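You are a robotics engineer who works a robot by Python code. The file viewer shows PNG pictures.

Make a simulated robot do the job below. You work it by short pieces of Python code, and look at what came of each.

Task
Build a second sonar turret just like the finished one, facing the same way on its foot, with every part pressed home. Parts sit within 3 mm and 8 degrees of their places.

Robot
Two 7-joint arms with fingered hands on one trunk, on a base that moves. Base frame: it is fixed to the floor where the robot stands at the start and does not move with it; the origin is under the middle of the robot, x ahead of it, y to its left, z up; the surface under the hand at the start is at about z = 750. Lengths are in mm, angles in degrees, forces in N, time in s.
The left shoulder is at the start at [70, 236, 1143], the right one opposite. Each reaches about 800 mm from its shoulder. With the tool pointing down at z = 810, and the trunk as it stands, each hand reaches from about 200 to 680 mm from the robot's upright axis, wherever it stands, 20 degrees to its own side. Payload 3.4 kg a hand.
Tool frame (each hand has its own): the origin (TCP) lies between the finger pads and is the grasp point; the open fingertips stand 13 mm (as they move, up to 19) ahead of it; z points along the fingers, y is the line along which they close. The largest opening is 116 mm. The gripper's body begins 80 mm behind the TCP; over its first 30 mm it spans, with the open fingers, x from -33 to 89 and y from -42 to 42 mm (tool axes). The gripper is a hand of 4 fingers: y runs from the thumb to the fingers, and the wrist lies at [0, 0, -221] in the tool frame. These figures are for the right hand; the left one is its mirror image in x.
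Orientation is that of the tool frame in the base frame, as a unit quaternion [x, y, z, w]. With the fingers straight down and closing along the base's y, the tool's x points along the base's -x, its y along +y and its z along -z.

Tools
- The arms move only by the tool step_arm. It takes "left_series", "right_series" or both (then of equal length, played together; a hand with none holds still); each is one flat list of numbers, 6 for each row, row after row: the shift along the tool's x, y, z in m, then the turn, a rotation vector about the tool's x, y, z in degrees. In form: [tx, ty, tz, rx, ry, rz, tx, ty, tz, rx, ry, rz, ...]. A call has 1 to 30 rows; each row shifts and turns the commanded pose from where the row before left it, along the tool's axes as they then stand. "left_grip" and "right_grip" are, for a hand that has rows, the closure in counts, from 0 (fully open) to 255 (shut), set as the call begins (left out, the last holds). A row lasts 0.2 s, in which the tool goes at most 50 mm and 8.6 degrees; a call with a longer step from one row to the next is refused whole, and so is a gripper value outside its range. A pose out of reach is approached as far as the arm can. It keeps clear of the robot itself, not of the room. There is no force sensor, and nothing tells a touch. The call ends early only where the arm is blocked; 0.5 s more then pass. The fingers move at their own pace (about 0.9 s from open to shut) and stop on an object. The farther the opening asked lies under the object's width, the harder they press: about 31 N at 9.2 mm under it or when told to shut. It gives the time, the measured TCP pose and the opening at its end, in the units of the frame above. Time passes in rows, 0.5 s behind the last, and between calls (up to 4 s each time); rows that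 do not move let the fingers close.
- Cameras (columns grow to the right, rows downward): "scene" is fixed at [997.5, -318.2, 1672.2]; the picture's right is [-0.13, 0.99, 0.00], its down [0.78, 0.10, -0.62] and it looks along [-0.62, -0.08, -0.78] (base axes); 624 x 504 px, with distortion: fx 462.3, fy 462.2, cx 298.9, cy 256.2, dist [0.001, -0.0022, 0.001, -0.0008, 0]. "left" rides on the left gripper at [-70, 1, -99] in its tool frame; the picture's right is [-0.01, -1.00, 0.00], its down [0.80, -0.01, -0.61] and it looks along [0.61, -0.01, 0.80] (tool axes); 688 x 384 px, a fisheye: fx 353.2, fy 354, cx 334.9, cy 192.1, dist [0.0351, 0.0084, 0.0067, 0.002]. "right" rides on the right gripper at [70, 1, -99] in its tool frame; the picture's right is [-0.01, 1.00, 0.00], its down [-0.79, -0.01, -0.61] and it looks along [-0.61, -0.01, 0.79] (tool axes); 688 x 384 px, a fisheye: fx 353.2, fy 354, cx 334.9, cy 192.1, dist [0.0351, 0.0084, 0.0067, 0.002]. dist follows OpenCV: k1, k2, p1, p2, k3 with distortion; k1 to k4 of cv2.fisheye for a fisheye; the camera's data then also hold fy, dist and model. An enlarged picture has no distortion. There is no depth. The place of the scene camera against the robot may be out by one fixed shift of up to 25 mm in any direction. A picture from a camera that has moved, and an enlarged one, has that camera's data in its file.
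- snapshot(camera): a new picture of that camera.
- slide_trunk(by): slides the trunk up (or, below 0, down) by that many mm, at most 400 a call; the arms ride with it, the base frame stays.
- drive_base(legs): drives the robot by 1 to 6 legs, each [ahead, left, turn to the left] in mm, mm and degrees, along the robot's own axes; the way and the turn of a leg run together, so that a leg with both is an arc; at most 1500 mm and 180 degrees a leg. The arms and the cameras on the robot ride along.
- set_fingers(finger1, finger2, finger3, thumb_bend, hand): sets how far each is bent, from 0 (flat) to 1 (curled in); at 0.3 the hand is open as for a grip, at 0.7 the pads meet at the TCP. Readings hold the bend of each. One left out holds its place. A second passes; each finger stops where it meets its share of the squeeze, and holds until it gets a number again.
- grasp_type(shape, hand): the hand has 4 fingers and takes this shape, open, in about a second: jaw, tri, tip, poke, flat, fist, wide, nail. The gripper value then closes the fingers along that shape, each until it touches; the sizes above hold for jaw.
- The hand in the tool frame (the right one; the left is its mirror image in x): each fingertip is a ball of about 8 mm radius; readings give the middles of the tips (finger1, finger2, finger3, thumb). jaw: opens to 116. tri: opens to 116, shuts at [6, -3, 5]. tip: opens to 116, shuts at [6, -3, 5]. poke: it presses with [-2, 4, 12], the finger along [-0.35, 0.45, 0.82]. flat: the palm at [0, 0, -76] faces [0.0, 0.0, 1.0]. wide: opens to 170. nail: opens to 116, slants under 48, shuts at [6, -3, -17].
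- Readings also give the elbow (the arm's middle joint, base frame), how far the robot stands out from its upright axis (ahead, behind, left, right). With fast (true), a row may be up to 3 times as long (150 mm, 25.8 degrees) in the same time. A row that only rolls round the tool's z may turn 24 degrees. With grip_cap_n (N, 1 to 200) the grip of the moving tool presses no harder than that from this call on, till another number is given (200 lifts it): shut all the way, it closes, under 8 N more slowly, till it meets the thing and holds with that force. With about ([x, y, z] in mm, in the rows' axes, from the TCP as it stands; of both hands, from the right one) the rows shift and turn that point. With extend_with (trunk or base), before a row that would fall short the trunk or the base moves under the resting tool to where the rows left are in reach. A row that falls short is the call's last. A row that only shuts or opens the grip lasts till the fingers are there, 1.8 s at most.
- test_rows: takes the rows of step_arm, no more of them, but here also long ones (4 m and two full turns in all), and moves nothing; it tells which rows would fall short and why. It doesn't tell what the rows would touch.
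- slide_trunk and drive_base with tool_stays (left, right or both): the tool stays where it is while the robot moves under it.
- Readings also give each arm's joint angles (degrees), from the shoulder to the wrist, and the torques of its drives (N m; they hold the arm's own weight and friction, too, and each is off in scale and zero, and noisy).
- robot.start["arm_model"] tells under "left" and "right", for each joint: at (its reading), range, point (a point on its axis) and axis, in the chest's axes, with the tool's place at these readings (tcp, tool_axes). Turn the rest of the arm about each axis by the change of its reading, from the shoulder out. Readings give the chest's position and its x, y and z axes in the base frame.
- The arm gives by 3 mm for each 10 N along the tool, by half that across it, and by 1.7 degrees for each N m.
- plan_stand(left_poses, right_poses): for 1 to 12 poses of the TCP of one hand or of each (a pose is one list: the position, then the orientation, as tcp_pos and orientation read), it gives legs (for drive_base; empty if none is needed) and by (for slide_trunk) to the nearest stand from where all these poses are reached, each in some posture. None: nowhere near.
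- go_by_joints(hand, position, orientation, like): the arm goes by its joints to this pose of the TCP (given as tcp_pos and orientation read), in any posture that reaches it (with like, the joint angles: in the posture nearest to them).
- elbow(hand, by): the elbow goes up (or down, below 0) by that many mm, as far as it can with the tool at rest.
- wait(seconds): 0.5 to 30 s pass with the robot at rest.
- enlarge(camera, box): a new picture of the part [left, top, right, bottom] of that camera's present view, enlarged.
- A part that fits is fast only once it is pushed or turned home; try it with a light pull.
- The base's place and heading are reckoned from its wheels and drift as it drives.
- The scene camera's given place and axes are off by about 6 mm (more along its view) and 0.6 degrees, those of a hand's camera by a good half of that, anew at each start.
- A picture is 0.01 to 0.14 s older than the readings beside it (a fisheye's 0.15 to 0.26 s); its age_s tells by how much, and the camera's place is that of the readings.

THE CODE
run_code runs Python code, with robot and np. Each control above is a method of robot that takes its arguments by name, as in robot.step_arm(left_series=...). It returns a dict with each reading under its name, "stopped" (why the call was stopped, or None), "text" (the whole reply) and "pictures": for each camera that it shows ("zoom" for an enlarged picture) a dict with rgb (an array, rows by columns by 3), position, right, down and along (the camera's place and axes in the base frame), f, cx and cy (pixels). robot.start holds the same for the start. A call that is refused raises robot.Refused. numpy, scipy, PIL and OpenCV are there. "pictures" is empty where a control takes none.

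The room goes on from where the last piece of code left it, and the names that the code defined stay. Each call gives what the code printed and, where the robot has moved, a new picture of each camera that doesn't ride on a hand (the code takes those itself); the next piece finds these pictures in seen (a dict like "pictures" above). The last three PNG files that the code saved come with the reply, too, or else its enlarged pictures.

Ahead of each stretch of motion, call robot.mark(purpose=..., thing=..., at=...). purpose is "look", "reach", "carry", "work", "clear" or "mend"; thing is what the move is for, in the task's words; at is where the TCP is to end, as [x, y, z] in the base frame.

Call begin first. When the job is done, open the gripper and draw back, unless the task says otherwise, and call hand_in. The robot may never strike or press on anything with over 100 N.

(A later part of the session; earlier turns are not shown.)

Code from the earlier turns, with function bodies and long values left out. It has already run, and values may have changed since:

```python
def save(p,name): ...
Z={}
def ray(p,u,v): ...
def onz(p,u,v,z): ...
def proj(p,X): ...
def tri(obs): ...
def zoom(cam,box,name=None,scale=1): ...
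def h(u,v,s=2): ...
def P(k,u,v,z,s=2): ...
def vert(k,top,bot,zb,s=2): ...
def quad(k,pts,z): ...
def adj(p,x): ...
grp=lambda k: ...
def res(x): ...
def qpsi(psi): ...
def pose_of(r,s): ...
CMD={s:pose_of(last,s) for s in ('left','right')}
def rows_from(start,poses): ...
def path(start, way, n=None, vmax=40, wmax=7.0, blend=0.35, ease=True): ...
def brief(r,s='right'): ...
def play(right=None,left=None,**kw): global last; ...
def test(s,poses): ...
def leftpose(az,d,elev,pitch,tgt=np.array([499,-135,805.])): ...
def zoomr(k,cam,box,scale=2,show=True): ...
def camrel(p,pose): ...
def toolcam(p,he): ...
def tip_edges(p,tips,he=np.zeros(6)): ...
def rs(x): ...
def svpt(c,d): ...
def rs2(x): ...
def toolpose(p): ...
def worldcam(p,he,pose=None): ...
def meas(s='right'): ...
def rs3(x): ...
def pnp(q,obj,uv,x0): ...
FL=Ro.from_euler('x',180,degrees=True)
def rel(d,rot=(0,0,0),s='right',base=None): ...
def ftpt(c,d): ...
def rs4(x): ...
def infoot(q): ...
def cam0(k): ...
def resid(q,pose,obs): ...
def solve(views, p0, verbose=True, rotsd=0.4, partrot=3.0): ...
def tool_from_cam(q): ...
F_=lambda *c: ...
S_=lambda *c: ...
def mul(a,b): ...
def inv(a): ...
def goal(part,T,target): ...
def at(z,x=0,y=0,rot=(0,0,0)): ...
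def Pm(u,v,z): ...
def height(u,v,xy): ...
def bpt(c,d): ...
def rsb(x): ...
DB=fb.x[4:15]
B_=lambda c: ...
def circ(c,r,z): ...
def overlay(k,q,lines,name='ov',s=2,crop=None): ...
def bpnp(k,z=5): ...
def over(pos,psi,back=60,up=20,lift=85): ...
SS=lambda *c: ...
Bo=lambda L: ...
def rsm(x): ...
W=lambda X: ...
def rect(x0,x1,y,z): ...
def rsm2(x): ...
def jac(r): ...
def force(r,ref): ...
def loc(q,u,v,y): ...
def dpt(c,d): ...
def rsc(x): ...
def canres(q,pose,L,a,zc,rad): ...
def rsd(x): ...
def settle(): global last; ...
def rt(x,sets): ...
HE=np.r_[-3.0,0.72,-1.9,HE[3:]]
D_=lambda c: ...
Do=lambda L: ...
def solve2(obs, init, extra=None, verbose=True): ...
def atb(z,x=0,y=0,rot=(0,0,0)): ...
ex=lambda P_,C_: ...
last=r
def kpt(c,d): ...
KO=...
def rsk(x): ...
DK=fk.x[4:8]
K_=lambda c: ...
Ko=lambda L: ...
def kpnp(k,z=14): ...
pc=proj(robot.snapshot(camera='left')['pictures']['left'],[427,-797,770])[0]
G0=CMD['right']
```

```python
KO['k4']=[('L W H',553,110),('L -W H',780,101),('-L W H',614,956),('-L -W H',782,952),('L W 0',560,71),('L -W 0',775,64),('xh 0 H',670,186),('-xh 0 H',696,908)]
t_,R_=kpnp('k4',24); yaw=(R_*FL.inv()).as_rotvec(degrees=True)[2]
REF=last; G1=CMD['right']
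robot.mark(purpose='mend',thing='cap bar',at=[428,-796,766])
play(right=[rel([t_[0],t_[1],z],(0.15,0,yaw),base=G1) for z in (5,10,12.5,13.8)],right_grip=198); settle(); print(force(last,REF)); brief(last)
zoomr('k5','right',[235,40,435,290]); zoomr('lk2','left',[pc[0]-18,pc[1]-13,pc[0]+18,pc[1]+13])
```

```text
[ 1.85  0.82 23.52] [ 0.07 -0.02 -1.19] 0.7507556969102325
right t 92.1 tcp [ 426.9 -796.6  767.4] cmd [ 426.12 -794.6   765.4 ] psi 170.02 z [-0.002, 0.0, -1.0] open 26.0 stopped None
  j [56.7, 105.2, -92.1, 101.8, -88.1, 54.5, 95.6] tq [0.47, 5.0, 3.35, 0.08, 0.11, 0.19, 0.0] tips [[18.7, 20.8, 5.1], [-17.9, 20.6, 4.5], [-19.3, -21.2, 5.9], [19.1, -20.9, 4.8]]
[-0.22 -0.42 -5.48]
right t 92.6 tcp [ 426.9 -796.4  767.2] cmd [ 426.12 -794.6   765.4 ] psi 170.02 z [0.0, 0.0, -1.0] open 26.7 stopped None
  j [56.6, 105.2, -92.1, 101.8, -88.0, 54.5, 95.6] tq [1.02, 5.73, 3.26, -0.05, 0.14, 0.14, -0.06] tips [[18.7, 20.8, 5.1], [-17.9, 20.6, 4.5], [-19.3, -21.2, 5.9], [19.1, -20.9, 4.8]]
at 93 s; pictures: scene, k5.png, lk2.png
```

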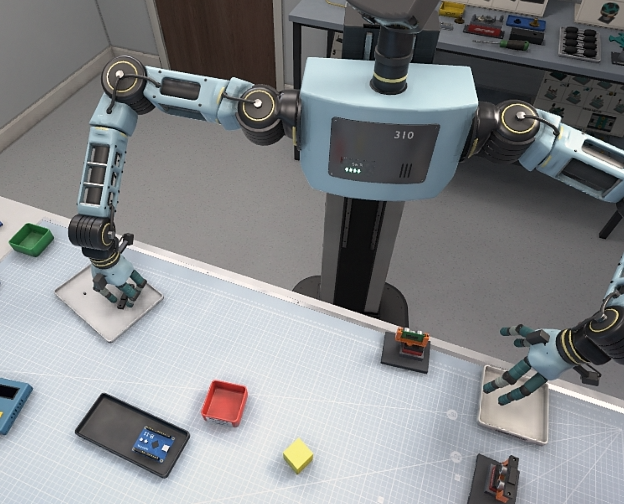

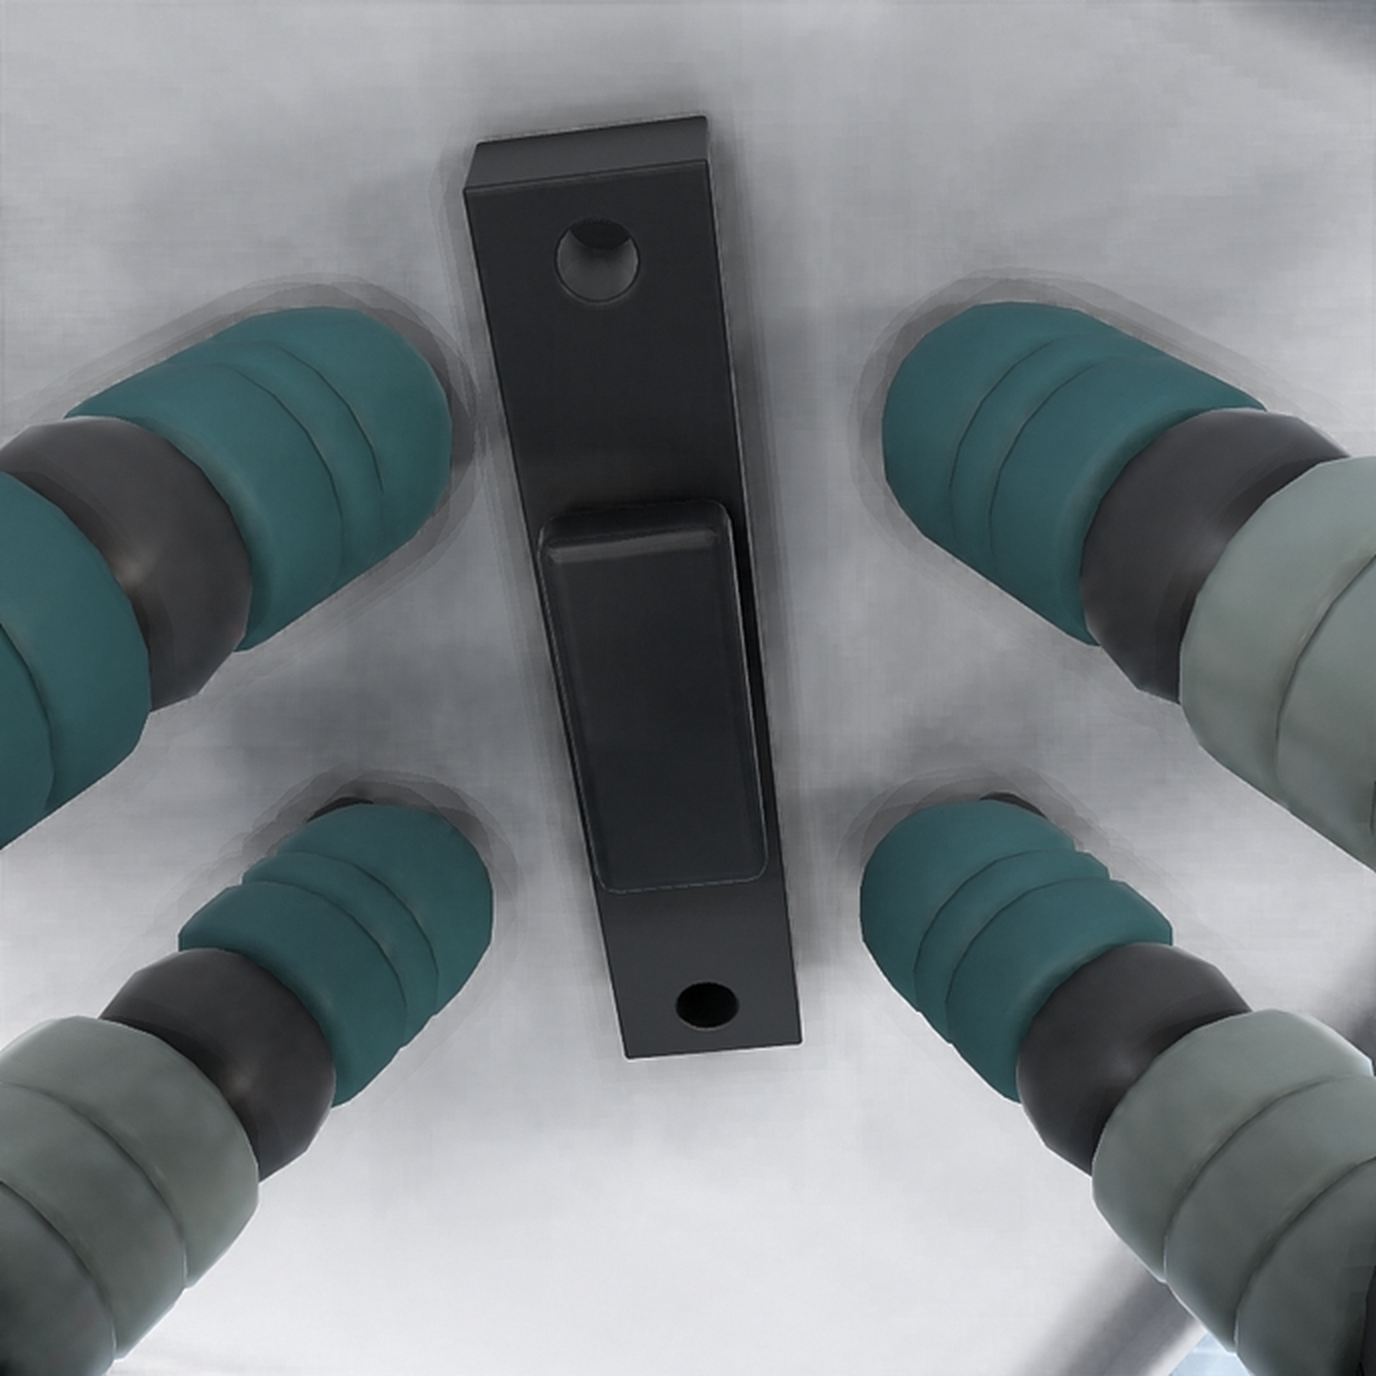

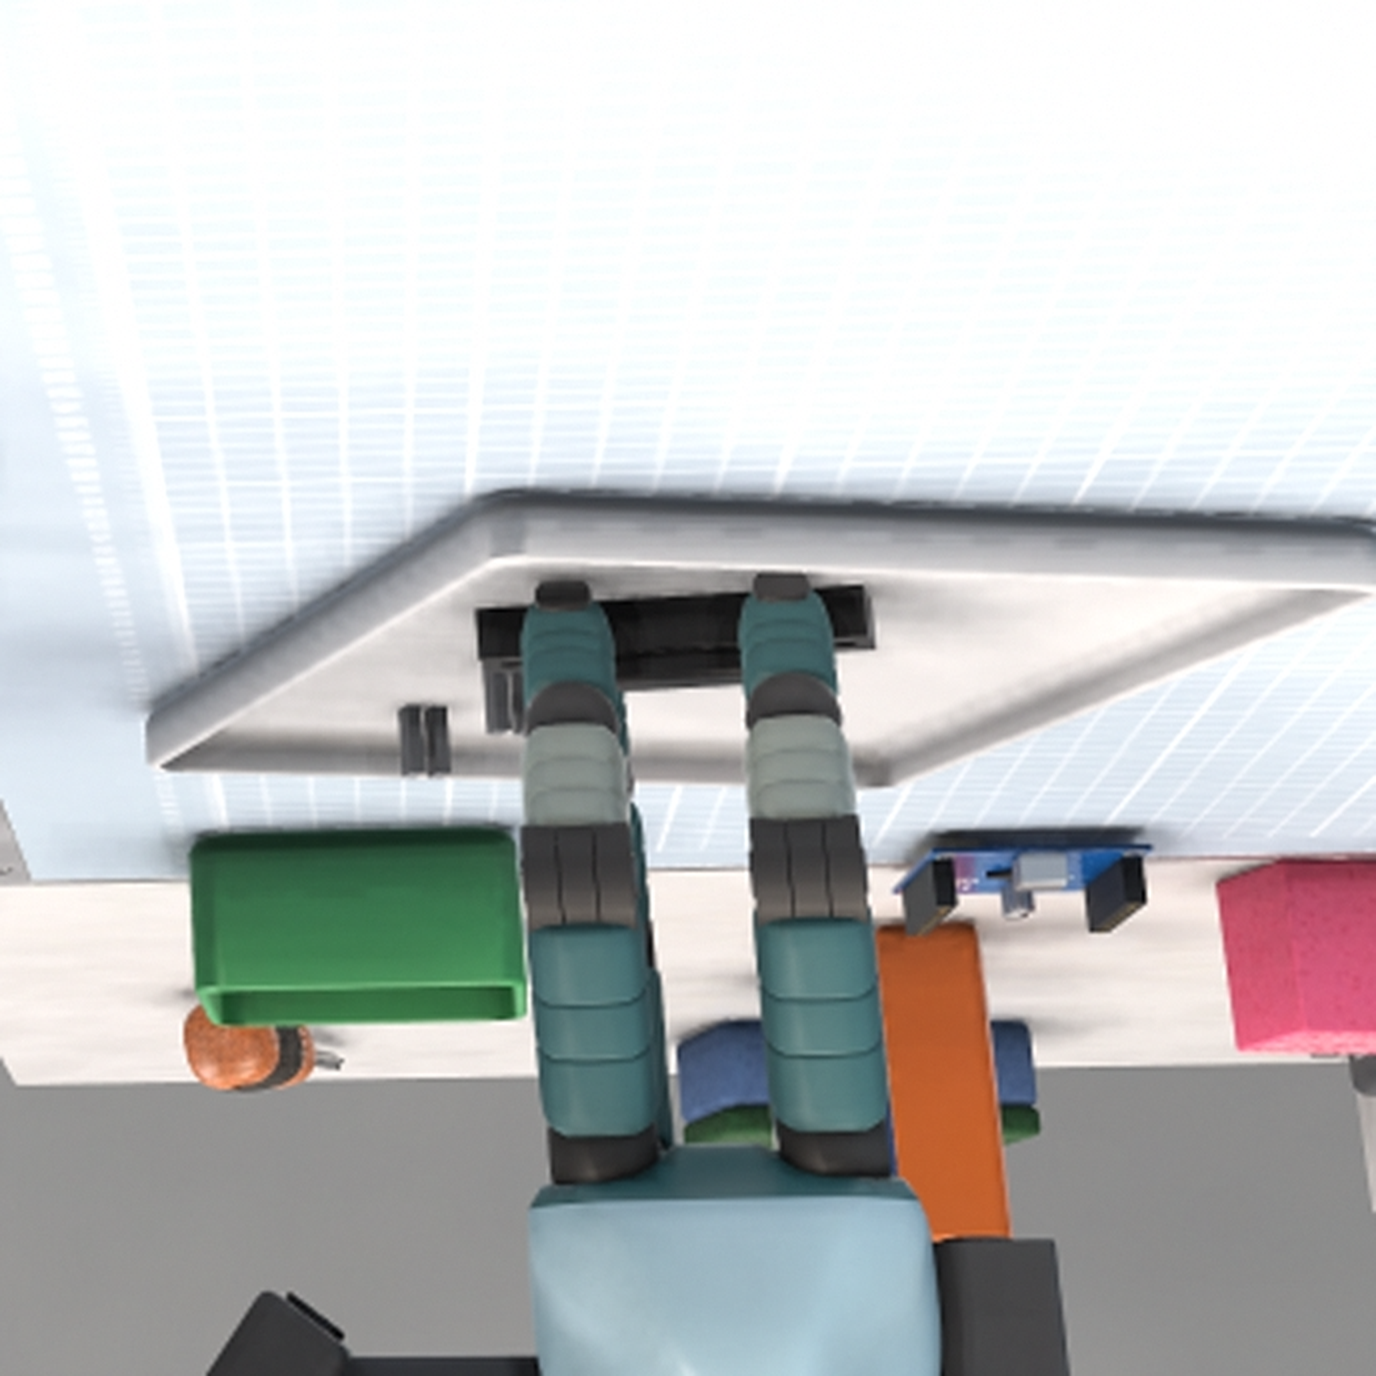

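```python
play(right=[rel([0.8,-0.5,-1.3],(0,0,-1.5))])
play(right=[CMD['right']],right_grip=255,grip_cap_n=7); settle(); print(force(last,REF)); brief(last)
zoomr('k6','right',[235,40,435,290])
```

```text
right t 93.2 tcp [ 425.3 -796.8  768.1] cmd [ 425.25 -794.95  766.7 ] psi 171.51 z [0.002, 0.002, -1.0] open 26.7 stopped None
  j [56.6, 105.4, -92.1, 102.0, -88.1, 54.5, 94.2] tq [1.21, 6.77, 4.22, -0.11, 0.11, 0.15, -0.09] tips [[18.7, 20.8, 5.1], [-17.9, 20.6, 4.5], [-19.3, -21.2, 5.9], [19.1, -20.9, 4.8]]
right t 94.1 tcp [ 425.5 -796.1  768.8] cmd [ 425.25 -794.95  766.7 ] psi 171.62 z [0.002, 0.002, -1.0] open 9.3 stopped None
  j [56.6, 105.5, -92.1, 102.1, -88.1, 54.5, 94.1] tq [2.02, 6.36, 4.3, -0.04, 0.14, 0.15, -0.1] tips [[18.8, 13.8, 5.3], [-18.9, 13.8, 5.8], [-18.7, -12.9, 5.7], [18.8, -12.9, 5.0]]
[ 0.21 -0.1  -1.69]
right t 94.6 tcp [ 425.3 -795.3  768.3] cmd [ 425.25 -794.95  766.7 ] psi 171.62 z [0.004, 0.002, -1.0] open 12.0 stopped None
  j [56.6, 105.5, -92.1, 102.1, -88.1, 54.4, 94.1] tq [1.7, 6.43, 4.61, -0.4, 0.09, 0.08, -0.08] tips [[19.1, 12.6, 4.3], [-19.8, 13.2, 3.8], [-19.1, -11.8, 4.2], [19.1, -11.6, 4.0]]
at 95 s; pictures: scene, k6.png
```

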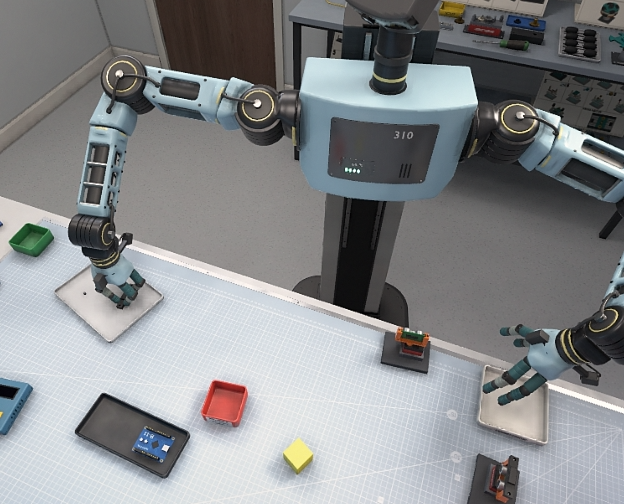

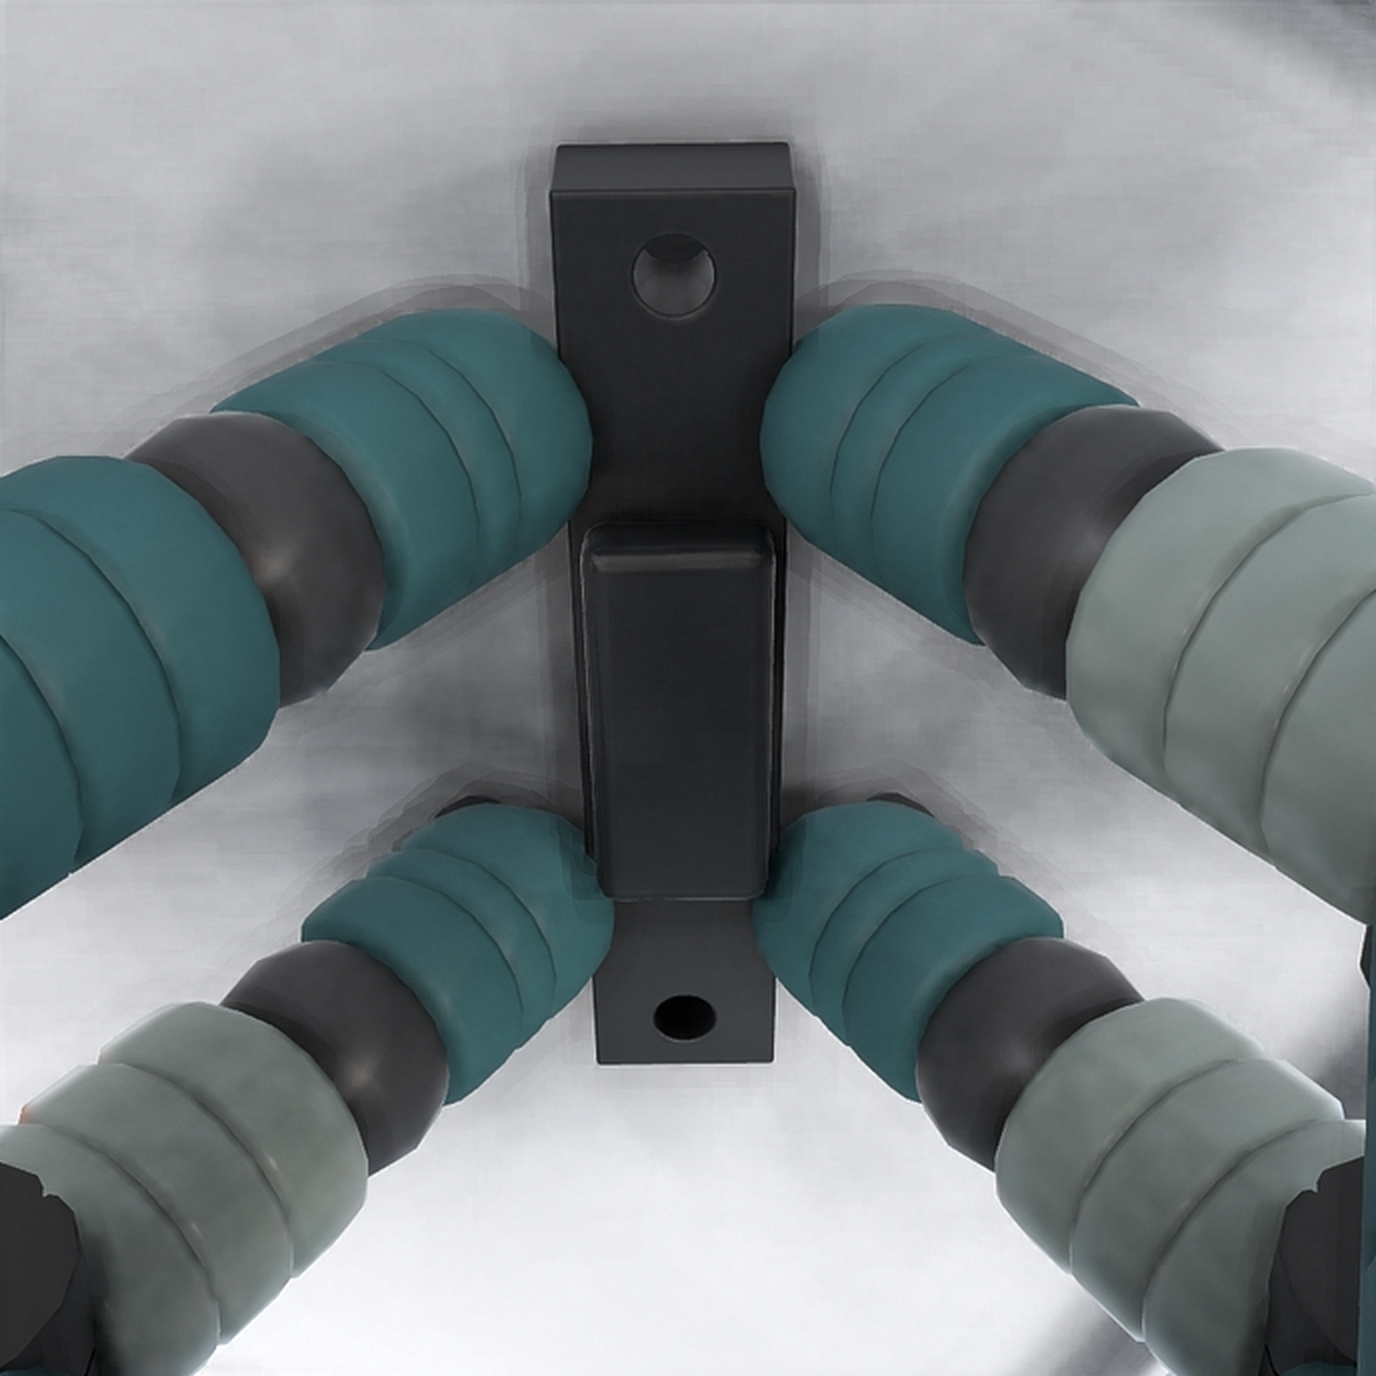

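```python
robot.mark(purpose='carry',thing='cap bar',at=[501,-139,858])
p0,R0=CMD['right']
play(right=[(p0+[0,0,z],R0) for z in (4,11,18)]); settle(); brief(last)
zoomr('k7','right',[235,40,435,290])
```

```text
right t 96.0 tcp [ 426.9 -795.8  784.5] cmd [ 425.25 -794.95  784.7 ] psi 171.62 z [0.002, 0.002, -1.0] open 11.9 stopped None
  j [57.1, 107.4, -89.9, 103.7, -87.5, 57.0, 93.8] tq [2.18, 6.88, 5.19, -0.59, 0.11, 0.09, -0.11] tips [[19.1, 12.6, 4.3], [-19.8, 13.2, 3.8], [-19.1, -11.8, 4.2], [19.1, -11.6, 4.0]]
right t 96.5 tcp [ 426.8 -796.   784.5] cmd [ 425.25 -794.95  784.7 ] psi 171.62 z [0.002, 0.002, -1.0] open 11.9 stopped None
  j [57.1, 107.4, -89.9, 103.7, -87.5, 57.1, 93.8] tq [2.1, 6.39, 5.28, -0.42, 0.07, 0.1, -0.06] tips [[19.1, 12.6, 4.3], [-19.8, 13.2, 3.8], [-19.1, -11.8, 4.2], [19.1, -11.6, 4.0]]
at 96 s; pictures: scene, k7.png
```

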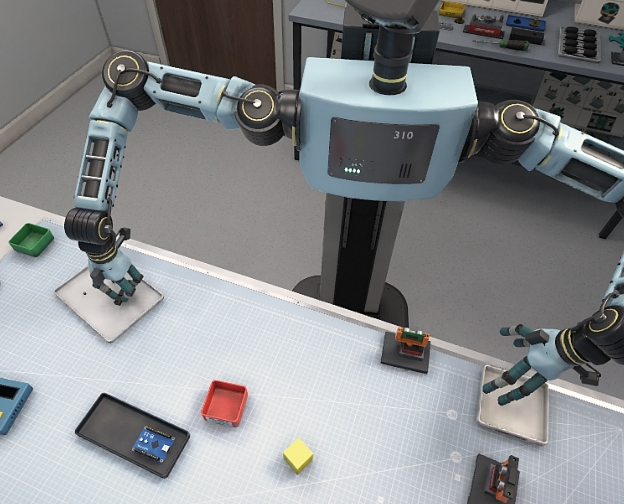

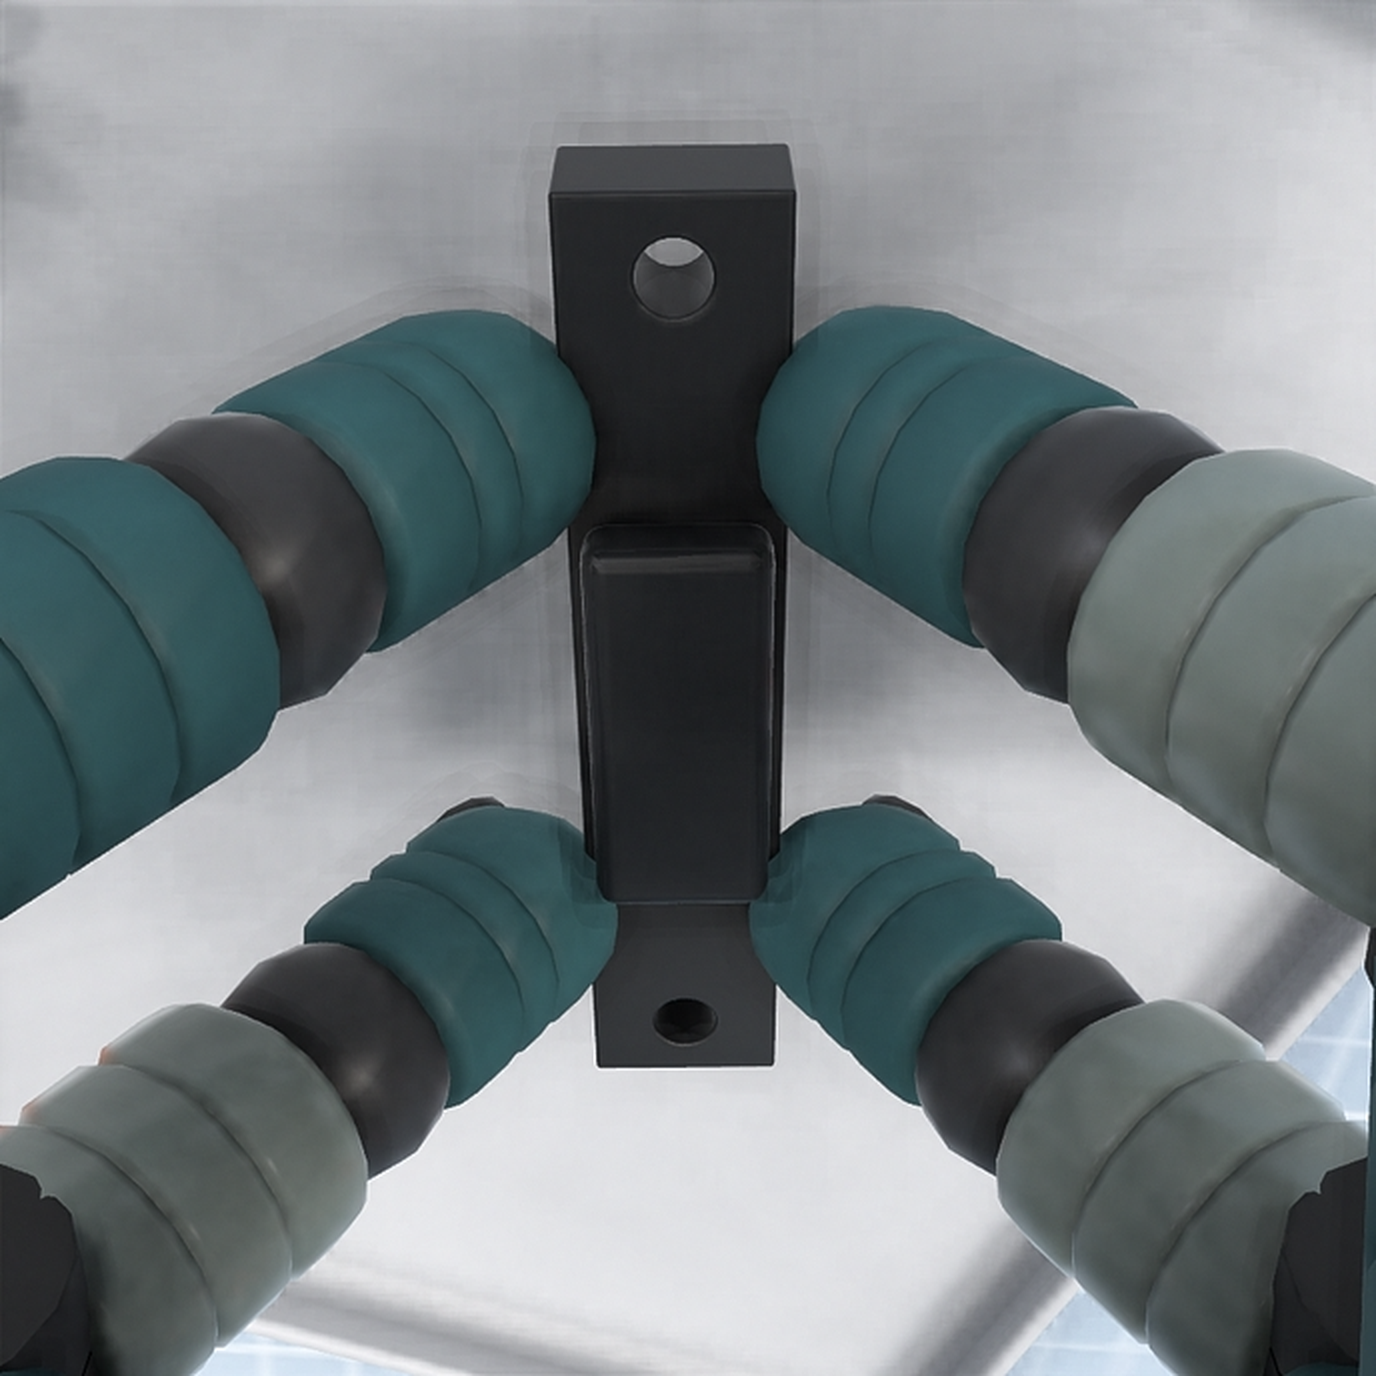

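```python
p0,R0=CMD['right']
pp=path(CMD['right'],[(p0+[0,0,55],R0),([482,-520,885],qpsi(215)),([499,-195,892],qpsi(260)),([500.2,-139.1,874],qpsi(262.3))],vmax=38,wmax=6,blend=0.45)
print(len(pp)); test('right',pp)
r=play(right=pp); settle(); brief(last)
zoomr('k8','right',[235,40,435,290]); zoomr('l23','left',[275,150,405,295])
```

```text
22
every row is in reach
right fingertips at the last pose, as now bent (base frame): [[484.0, -157.0, 868.0], [489.0, -120.0, 868.0], [513.0, -123.0, 868.0], [508.0, -161.0, 868.0]]
right t 102.1 tcp [ 500.3 -141.5  870.6] cmd [ 500.2 -139.1  874. ] psi 262.30 z [0.001, -0.004, -1.0] open 11.9 stopped None
  j [74.9, -0.9, -85.6, 93.3, -105.2, 95.5, 100.4] tq [10.22, -1.17, 5.99, 1.94, 0.07, 0.11, -0.08] tips [[19.1, 12.6, 4.3], [-19.8, 13.2, 3.8], [-19.1, -11.8, 4.2], [19.1, -11.6, 4.0]]
right t 102.6 tcp [ 500.4 -141.7  870.6] cmd [ 500.2 -139.1  874. ] psi 262.30 z [0.001, -0.004, -1.0] open 11.9 stopped None
  j [74.9, -0.8, -85.6, 93.3, -105.1, 95.5, 100.4] tq [9.9, -1.62, 6.01, 1.65, 0.06, 0.11, -0.07] tips [[19.1, 12.6, 4.3], [-19.8, 13.2, 3.8], [-19.1, -11.8, 4.2], [19.1, -11.6, 4.0]]
at 103 s; pictures: scene, k8.png, l23.png
```

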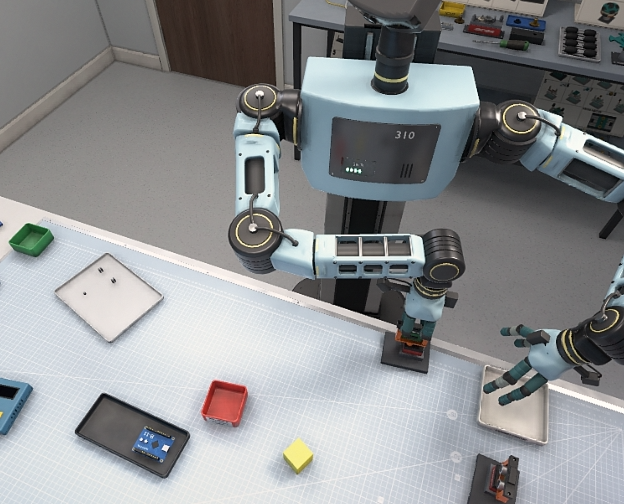

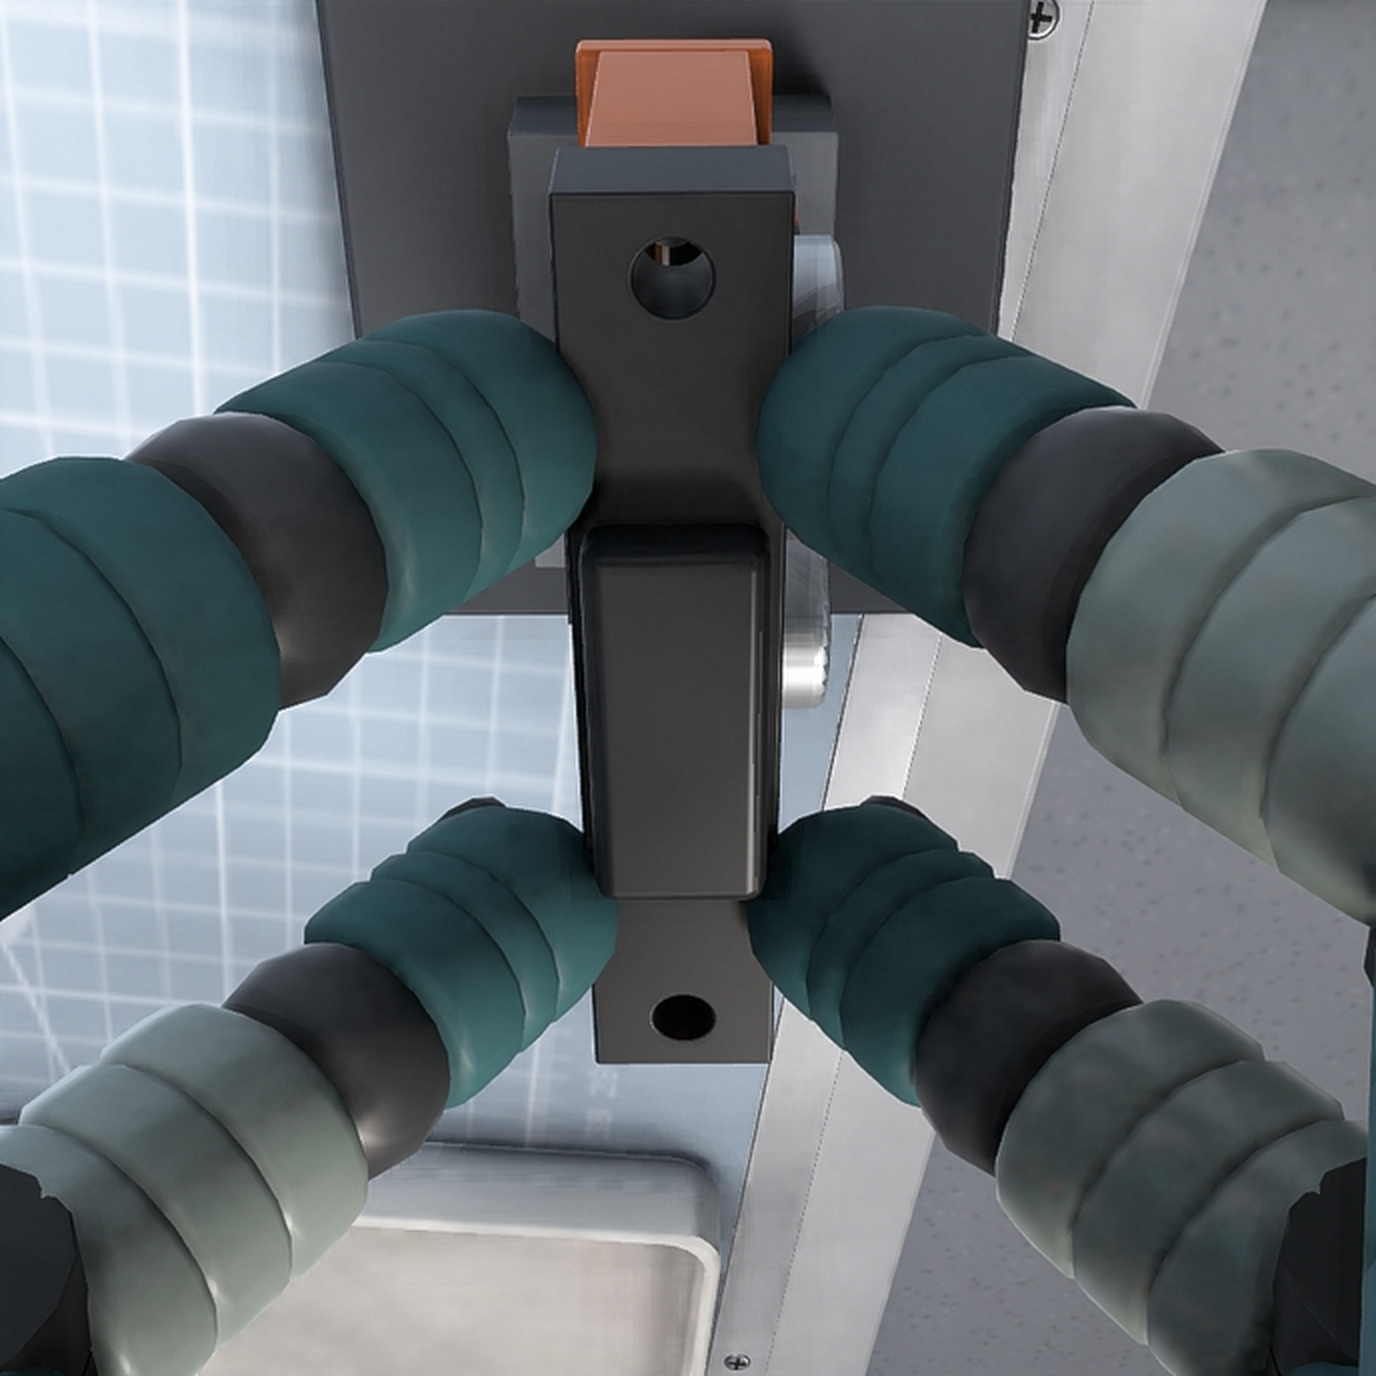

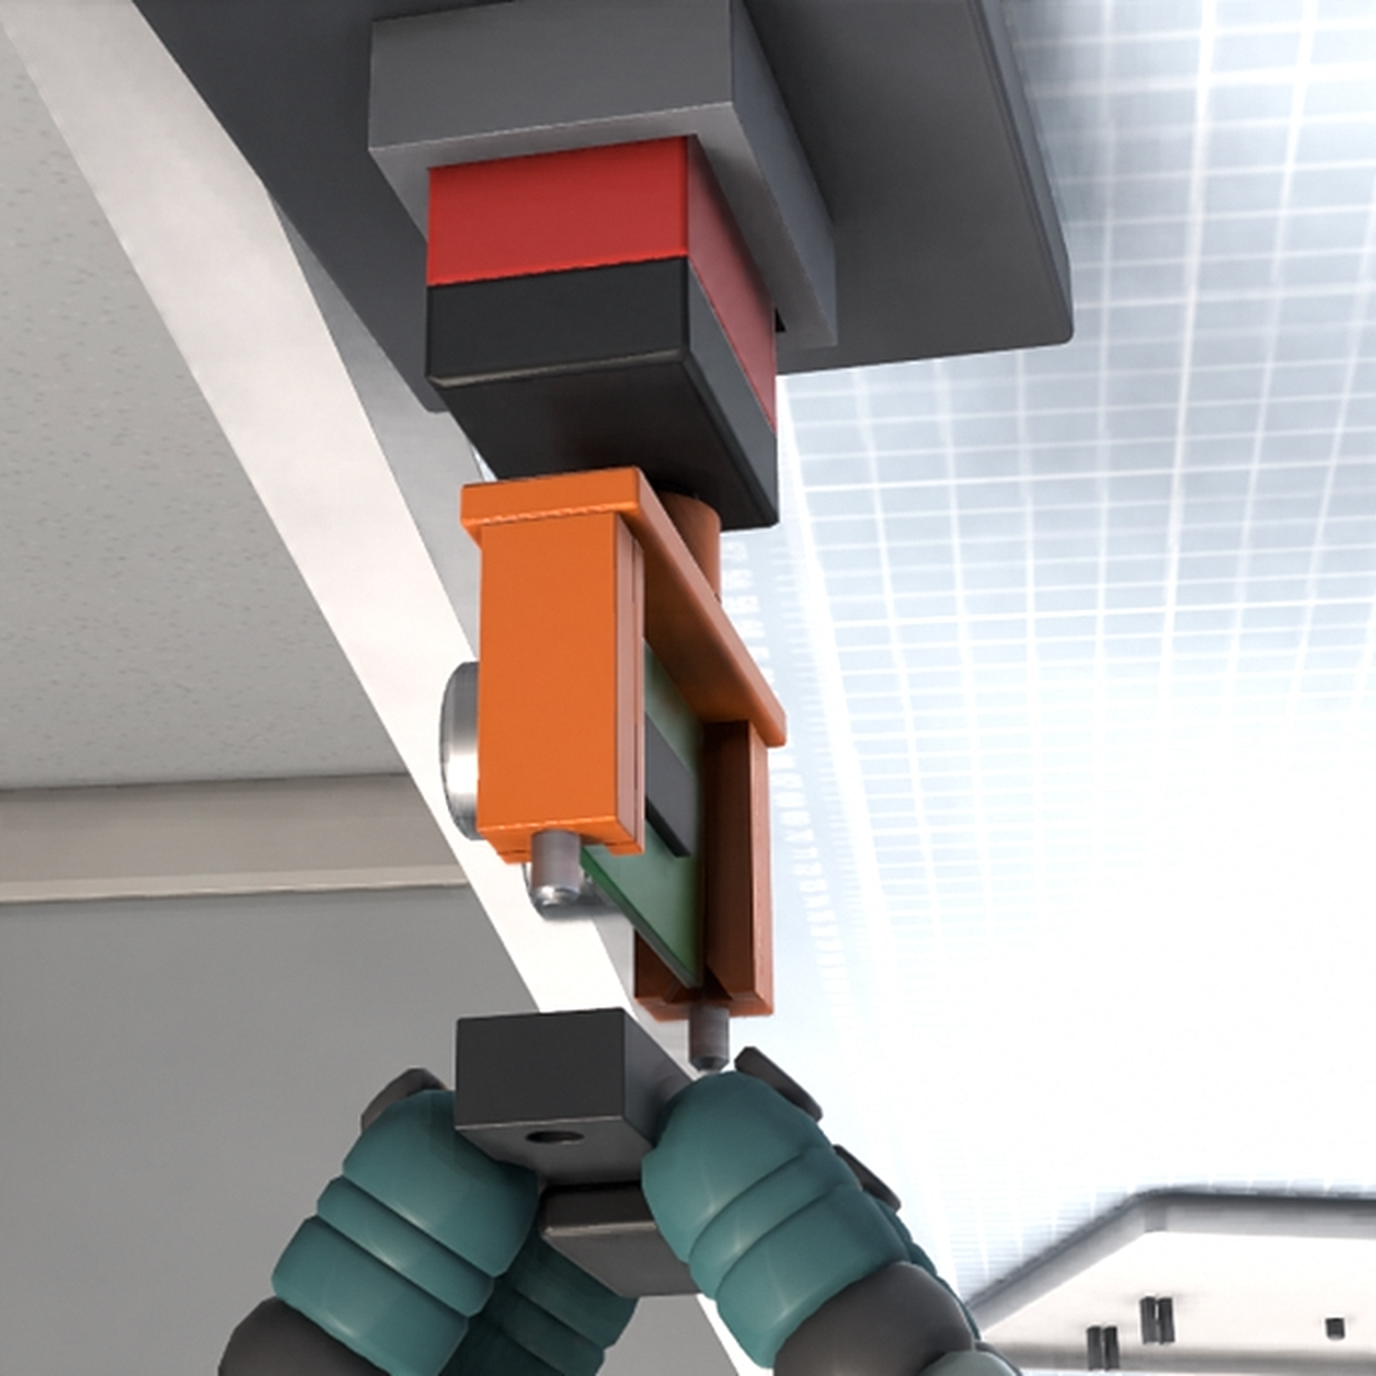

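```python
obs=[('k8','r',None,[(F_('o',1,1),508,135),(F_('o',1,-1),838,132),(F_('ob',1,1),517,97),(F_('ob',1,-1),830,96),(F_('o',-1,1),536,567)]),
('k8','r','br',Bo([('xo w 0',599,51),('xo -w 0',749,50)])),
('k8','r','bd',Ko([('L W H',550,194),('L -W H',795,192),('-L W H',596,1063),('-L -W H',772,1064),('L W 0',557,147),('L -W 0',788,145),('xh 0 H',673,278),('-xh 0 H',683,1017)])),
('l23','l',None,[(F_('o',-1,-1),368,150),(F_('o',-1,1),733,101),(F_('o',1,1),837,344),(F_('i',-1,-1),427,169),(F_('i',-1,1),697,135),(F_('ob',-1,-1),372,21)]),
('l23','l','br',Bo([('-xo -w H',477,831),('-xo w H',618,819),('-xi w H',644,851),('-xo -w 0',483,526),('-xo w 0',616,513),('-xp 0 Hp',555,903),('xi -w H',635,998),('xi w 0',749,720),('xo w H',773,1013)])),
('l23','l','bd',Ko([('-L -W 0',458,1020),('-L W 0',623,1008),('-L -W H',455,1128),('-L W H',624,1119),('-xh 0 H',555,1136)]))]
PO,cams=solve2(obs,{'br':[10,0,37],'bd':[10,0,79]})
r=mul(inv(PO['br']),PO['bd']); print(r[0], r[1].as_rotvec(degrees=True))
print(DB,DK)
from PIL import Image
Image.fromarray(Z['k8']['rgb']).resize((Z['k8']['rgb'].shape[1]*2,Z['k8']['rgb'].shape[0]*2),Image.LANCZOS).save('k8.png')
Image.fromarray(Z['l23']['rgb']).resize((Z['l23']['rgb'].shape[1]*2,Z['l23']['rgb'].shape[0]*2),Image.LANCZOS).save('l23.png')
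```

```text
br [ 9.9  -0.6  36.68  0.02 -0.15 -0.14] sd [0.22 0.15 0.15 0.23 0.22 0.12]
bd [12.58 -1.12 79.22  0.21 -0.02  0.11] sd [0.36 0.27 0.36 0.33 0.38 0.13]
 cam [[ 1.28  1.44 -1.89  0.23 -0.28  0.12]
 [ 2.06 -0.7  -3.11  0.19  0.48  0.16]]
 res [-0.1 -0.3 -0.2  0.2  0.6  0.2 -0.2 -0.3 -0.1  0.4  0.7 -0.1 -0.7  0.1 -0.7 -0.4  0.2 -0.5 -0.1  0.4 -0.  -0.6  0.1  0.4  0.3  0.3  0.1  0.3  0.1
 -0.   0.1  0.3 -0.3  1.3  0.   0.1  0.4 -0.7 -0.5 -0.8  0.2 -0.   0.1 -0.5 -0.4 -0.1  0.   0.5 -0.4 -0.1  0.2 -0.4  0.3  0.7 -0.2 -0.5 -0.1  0.7
  0.4 -0.1 -0.8  0.2  0.7  0.6 -0.4 -0.2  0.3 -0.7  0.2  0. ]
[ 2.79 -0.5  42.54] [0.19 0.13 0.25]
[31.77 25.58 22.52  5.91 27.07 28.93 32.97  3.27  1.31 31.77  7.86] [33.88  6.95  8.6  28.94]
at 103 s; pictures: k8.png, l23.png
```

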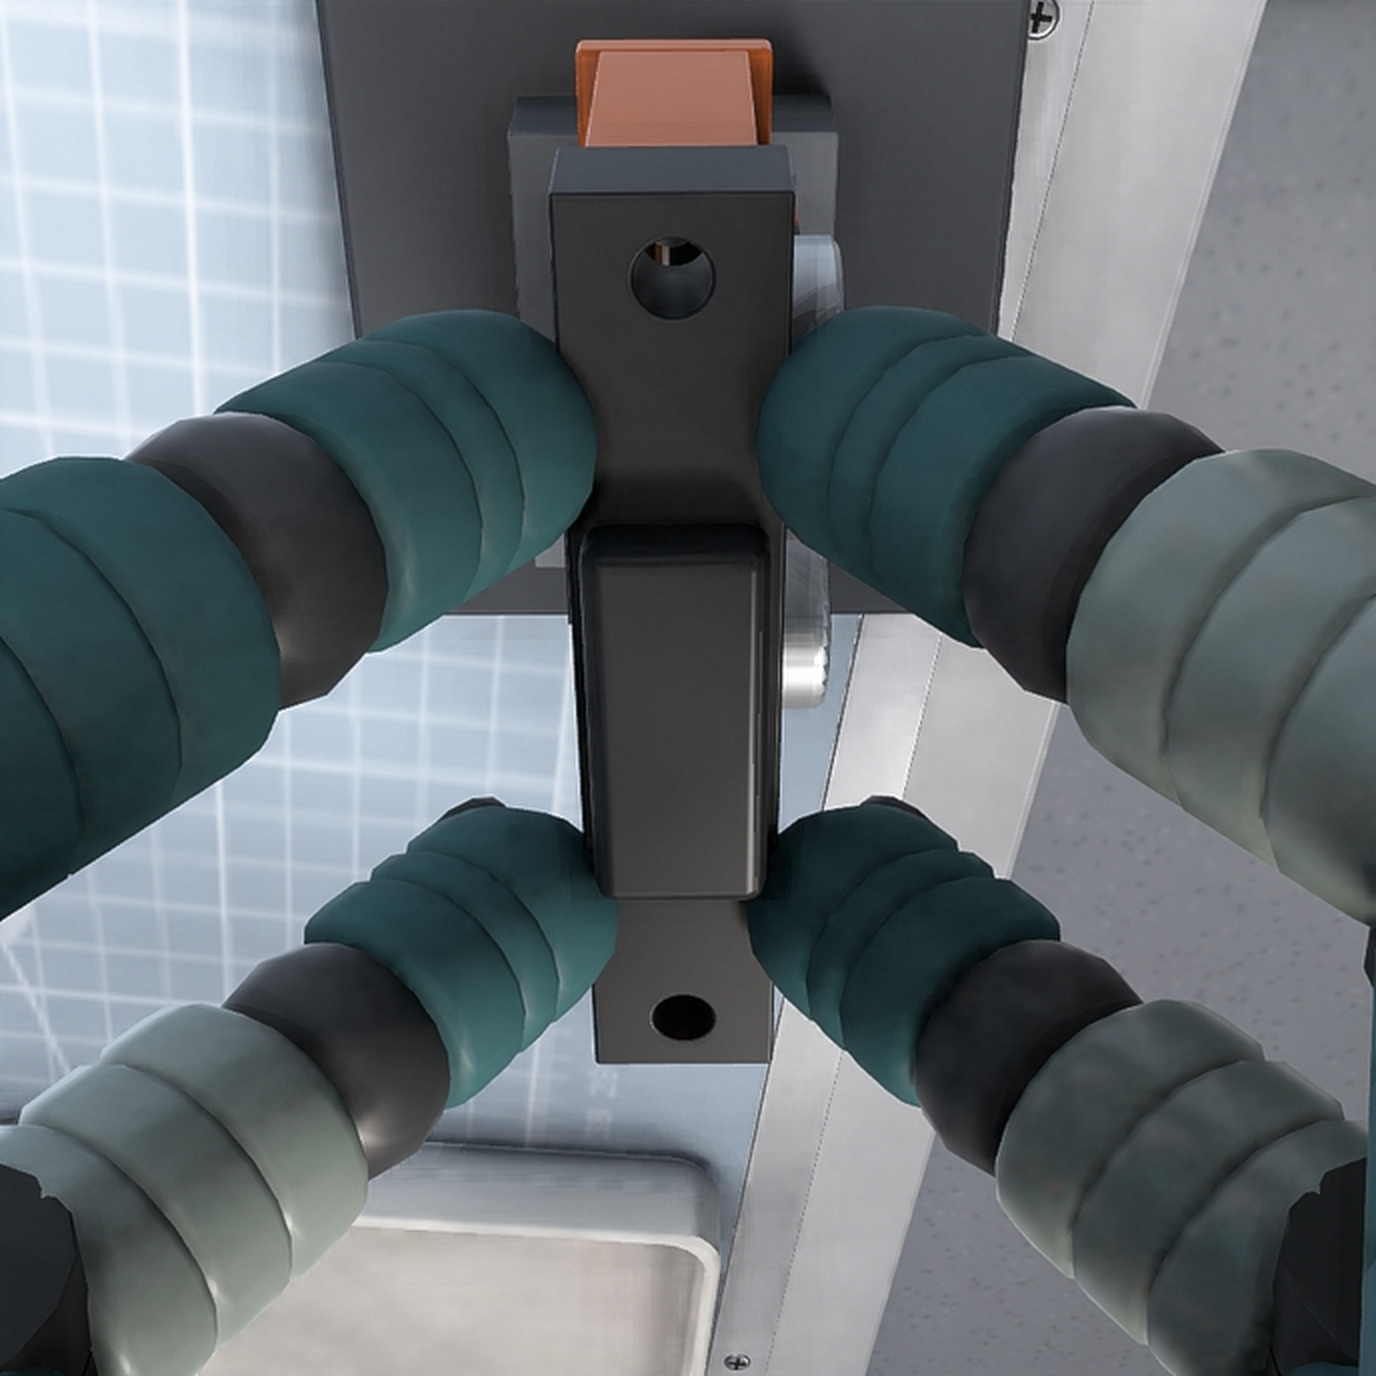

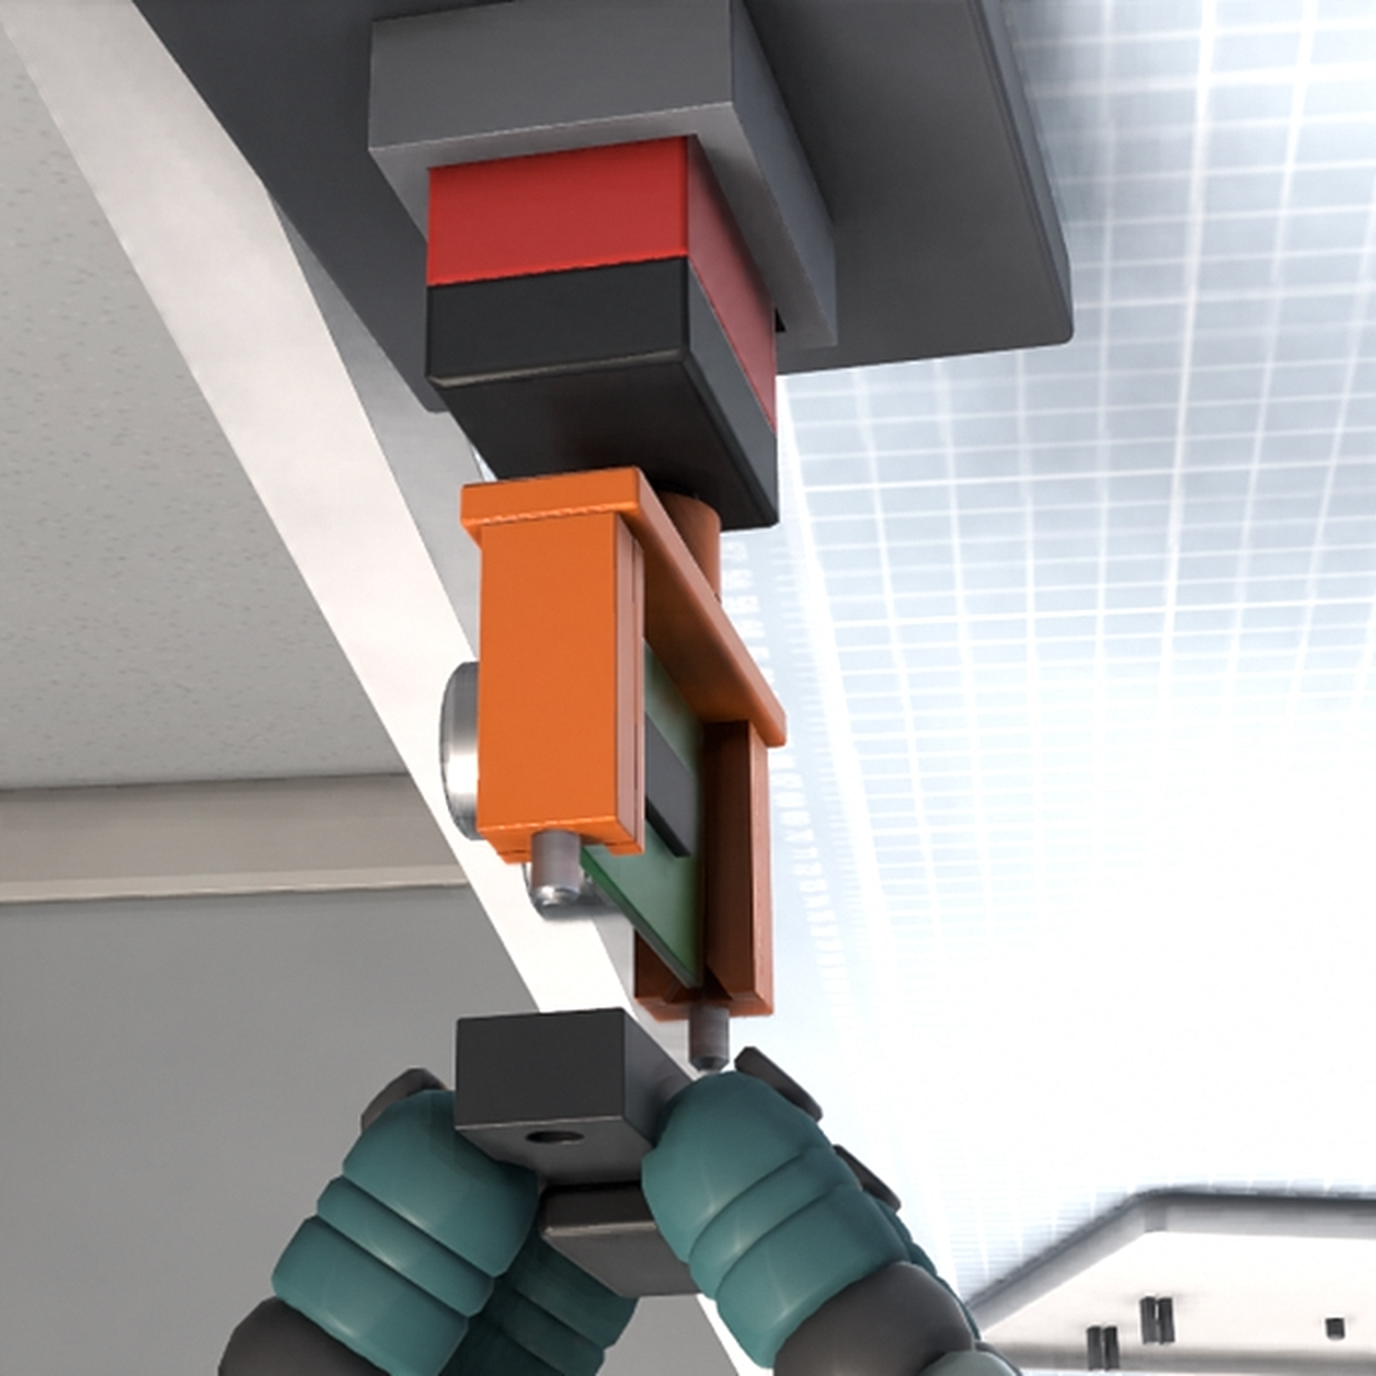

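```python
BR=PO['br']; part=PO['bd']; T=tool_from_cam(cams['k8']); BASE=CMD['right']
g=atb(35); print(g[0], (BASE[1].inv()*g[1]).as_rotvec(degrees=True))
robot.mark(purpose='carry',thing='cap bar onto the two pins of the bracket',at=list(map(float,atb(27)[0])))
play(right=path(CMD['right'],[g],n=3))
settle()
zoomr('k9','right',[235,40,435,290]); zoomr('l24','left',[275,150,405,295])
```

```text
[ 501.09 -136.43  866.44] [-0.19  0.13  0.25]
right t 103.5 tcp [ 500.9 -138.4  864.5] cmd [ 501.09 -136.43  866.44] psi 262.30 z [0.001, -0.007, -1.0] open 11.9 stopped None
  j [74.4, -1.5, -86.3, 91.9, -105.7, 94.7, 99.9] tq [9.57, -2.05, 5.76, 1.45, -0.01, 0.03, -0.11] tips [[19.1, 12.6, 4.3], [-19.8, 13.2, 3.8], [-19.1, -11.8, 4.2], [19.1, -11.6, 4.0]]
at 104 s; pictures: scene, k9.png, l24.png
```

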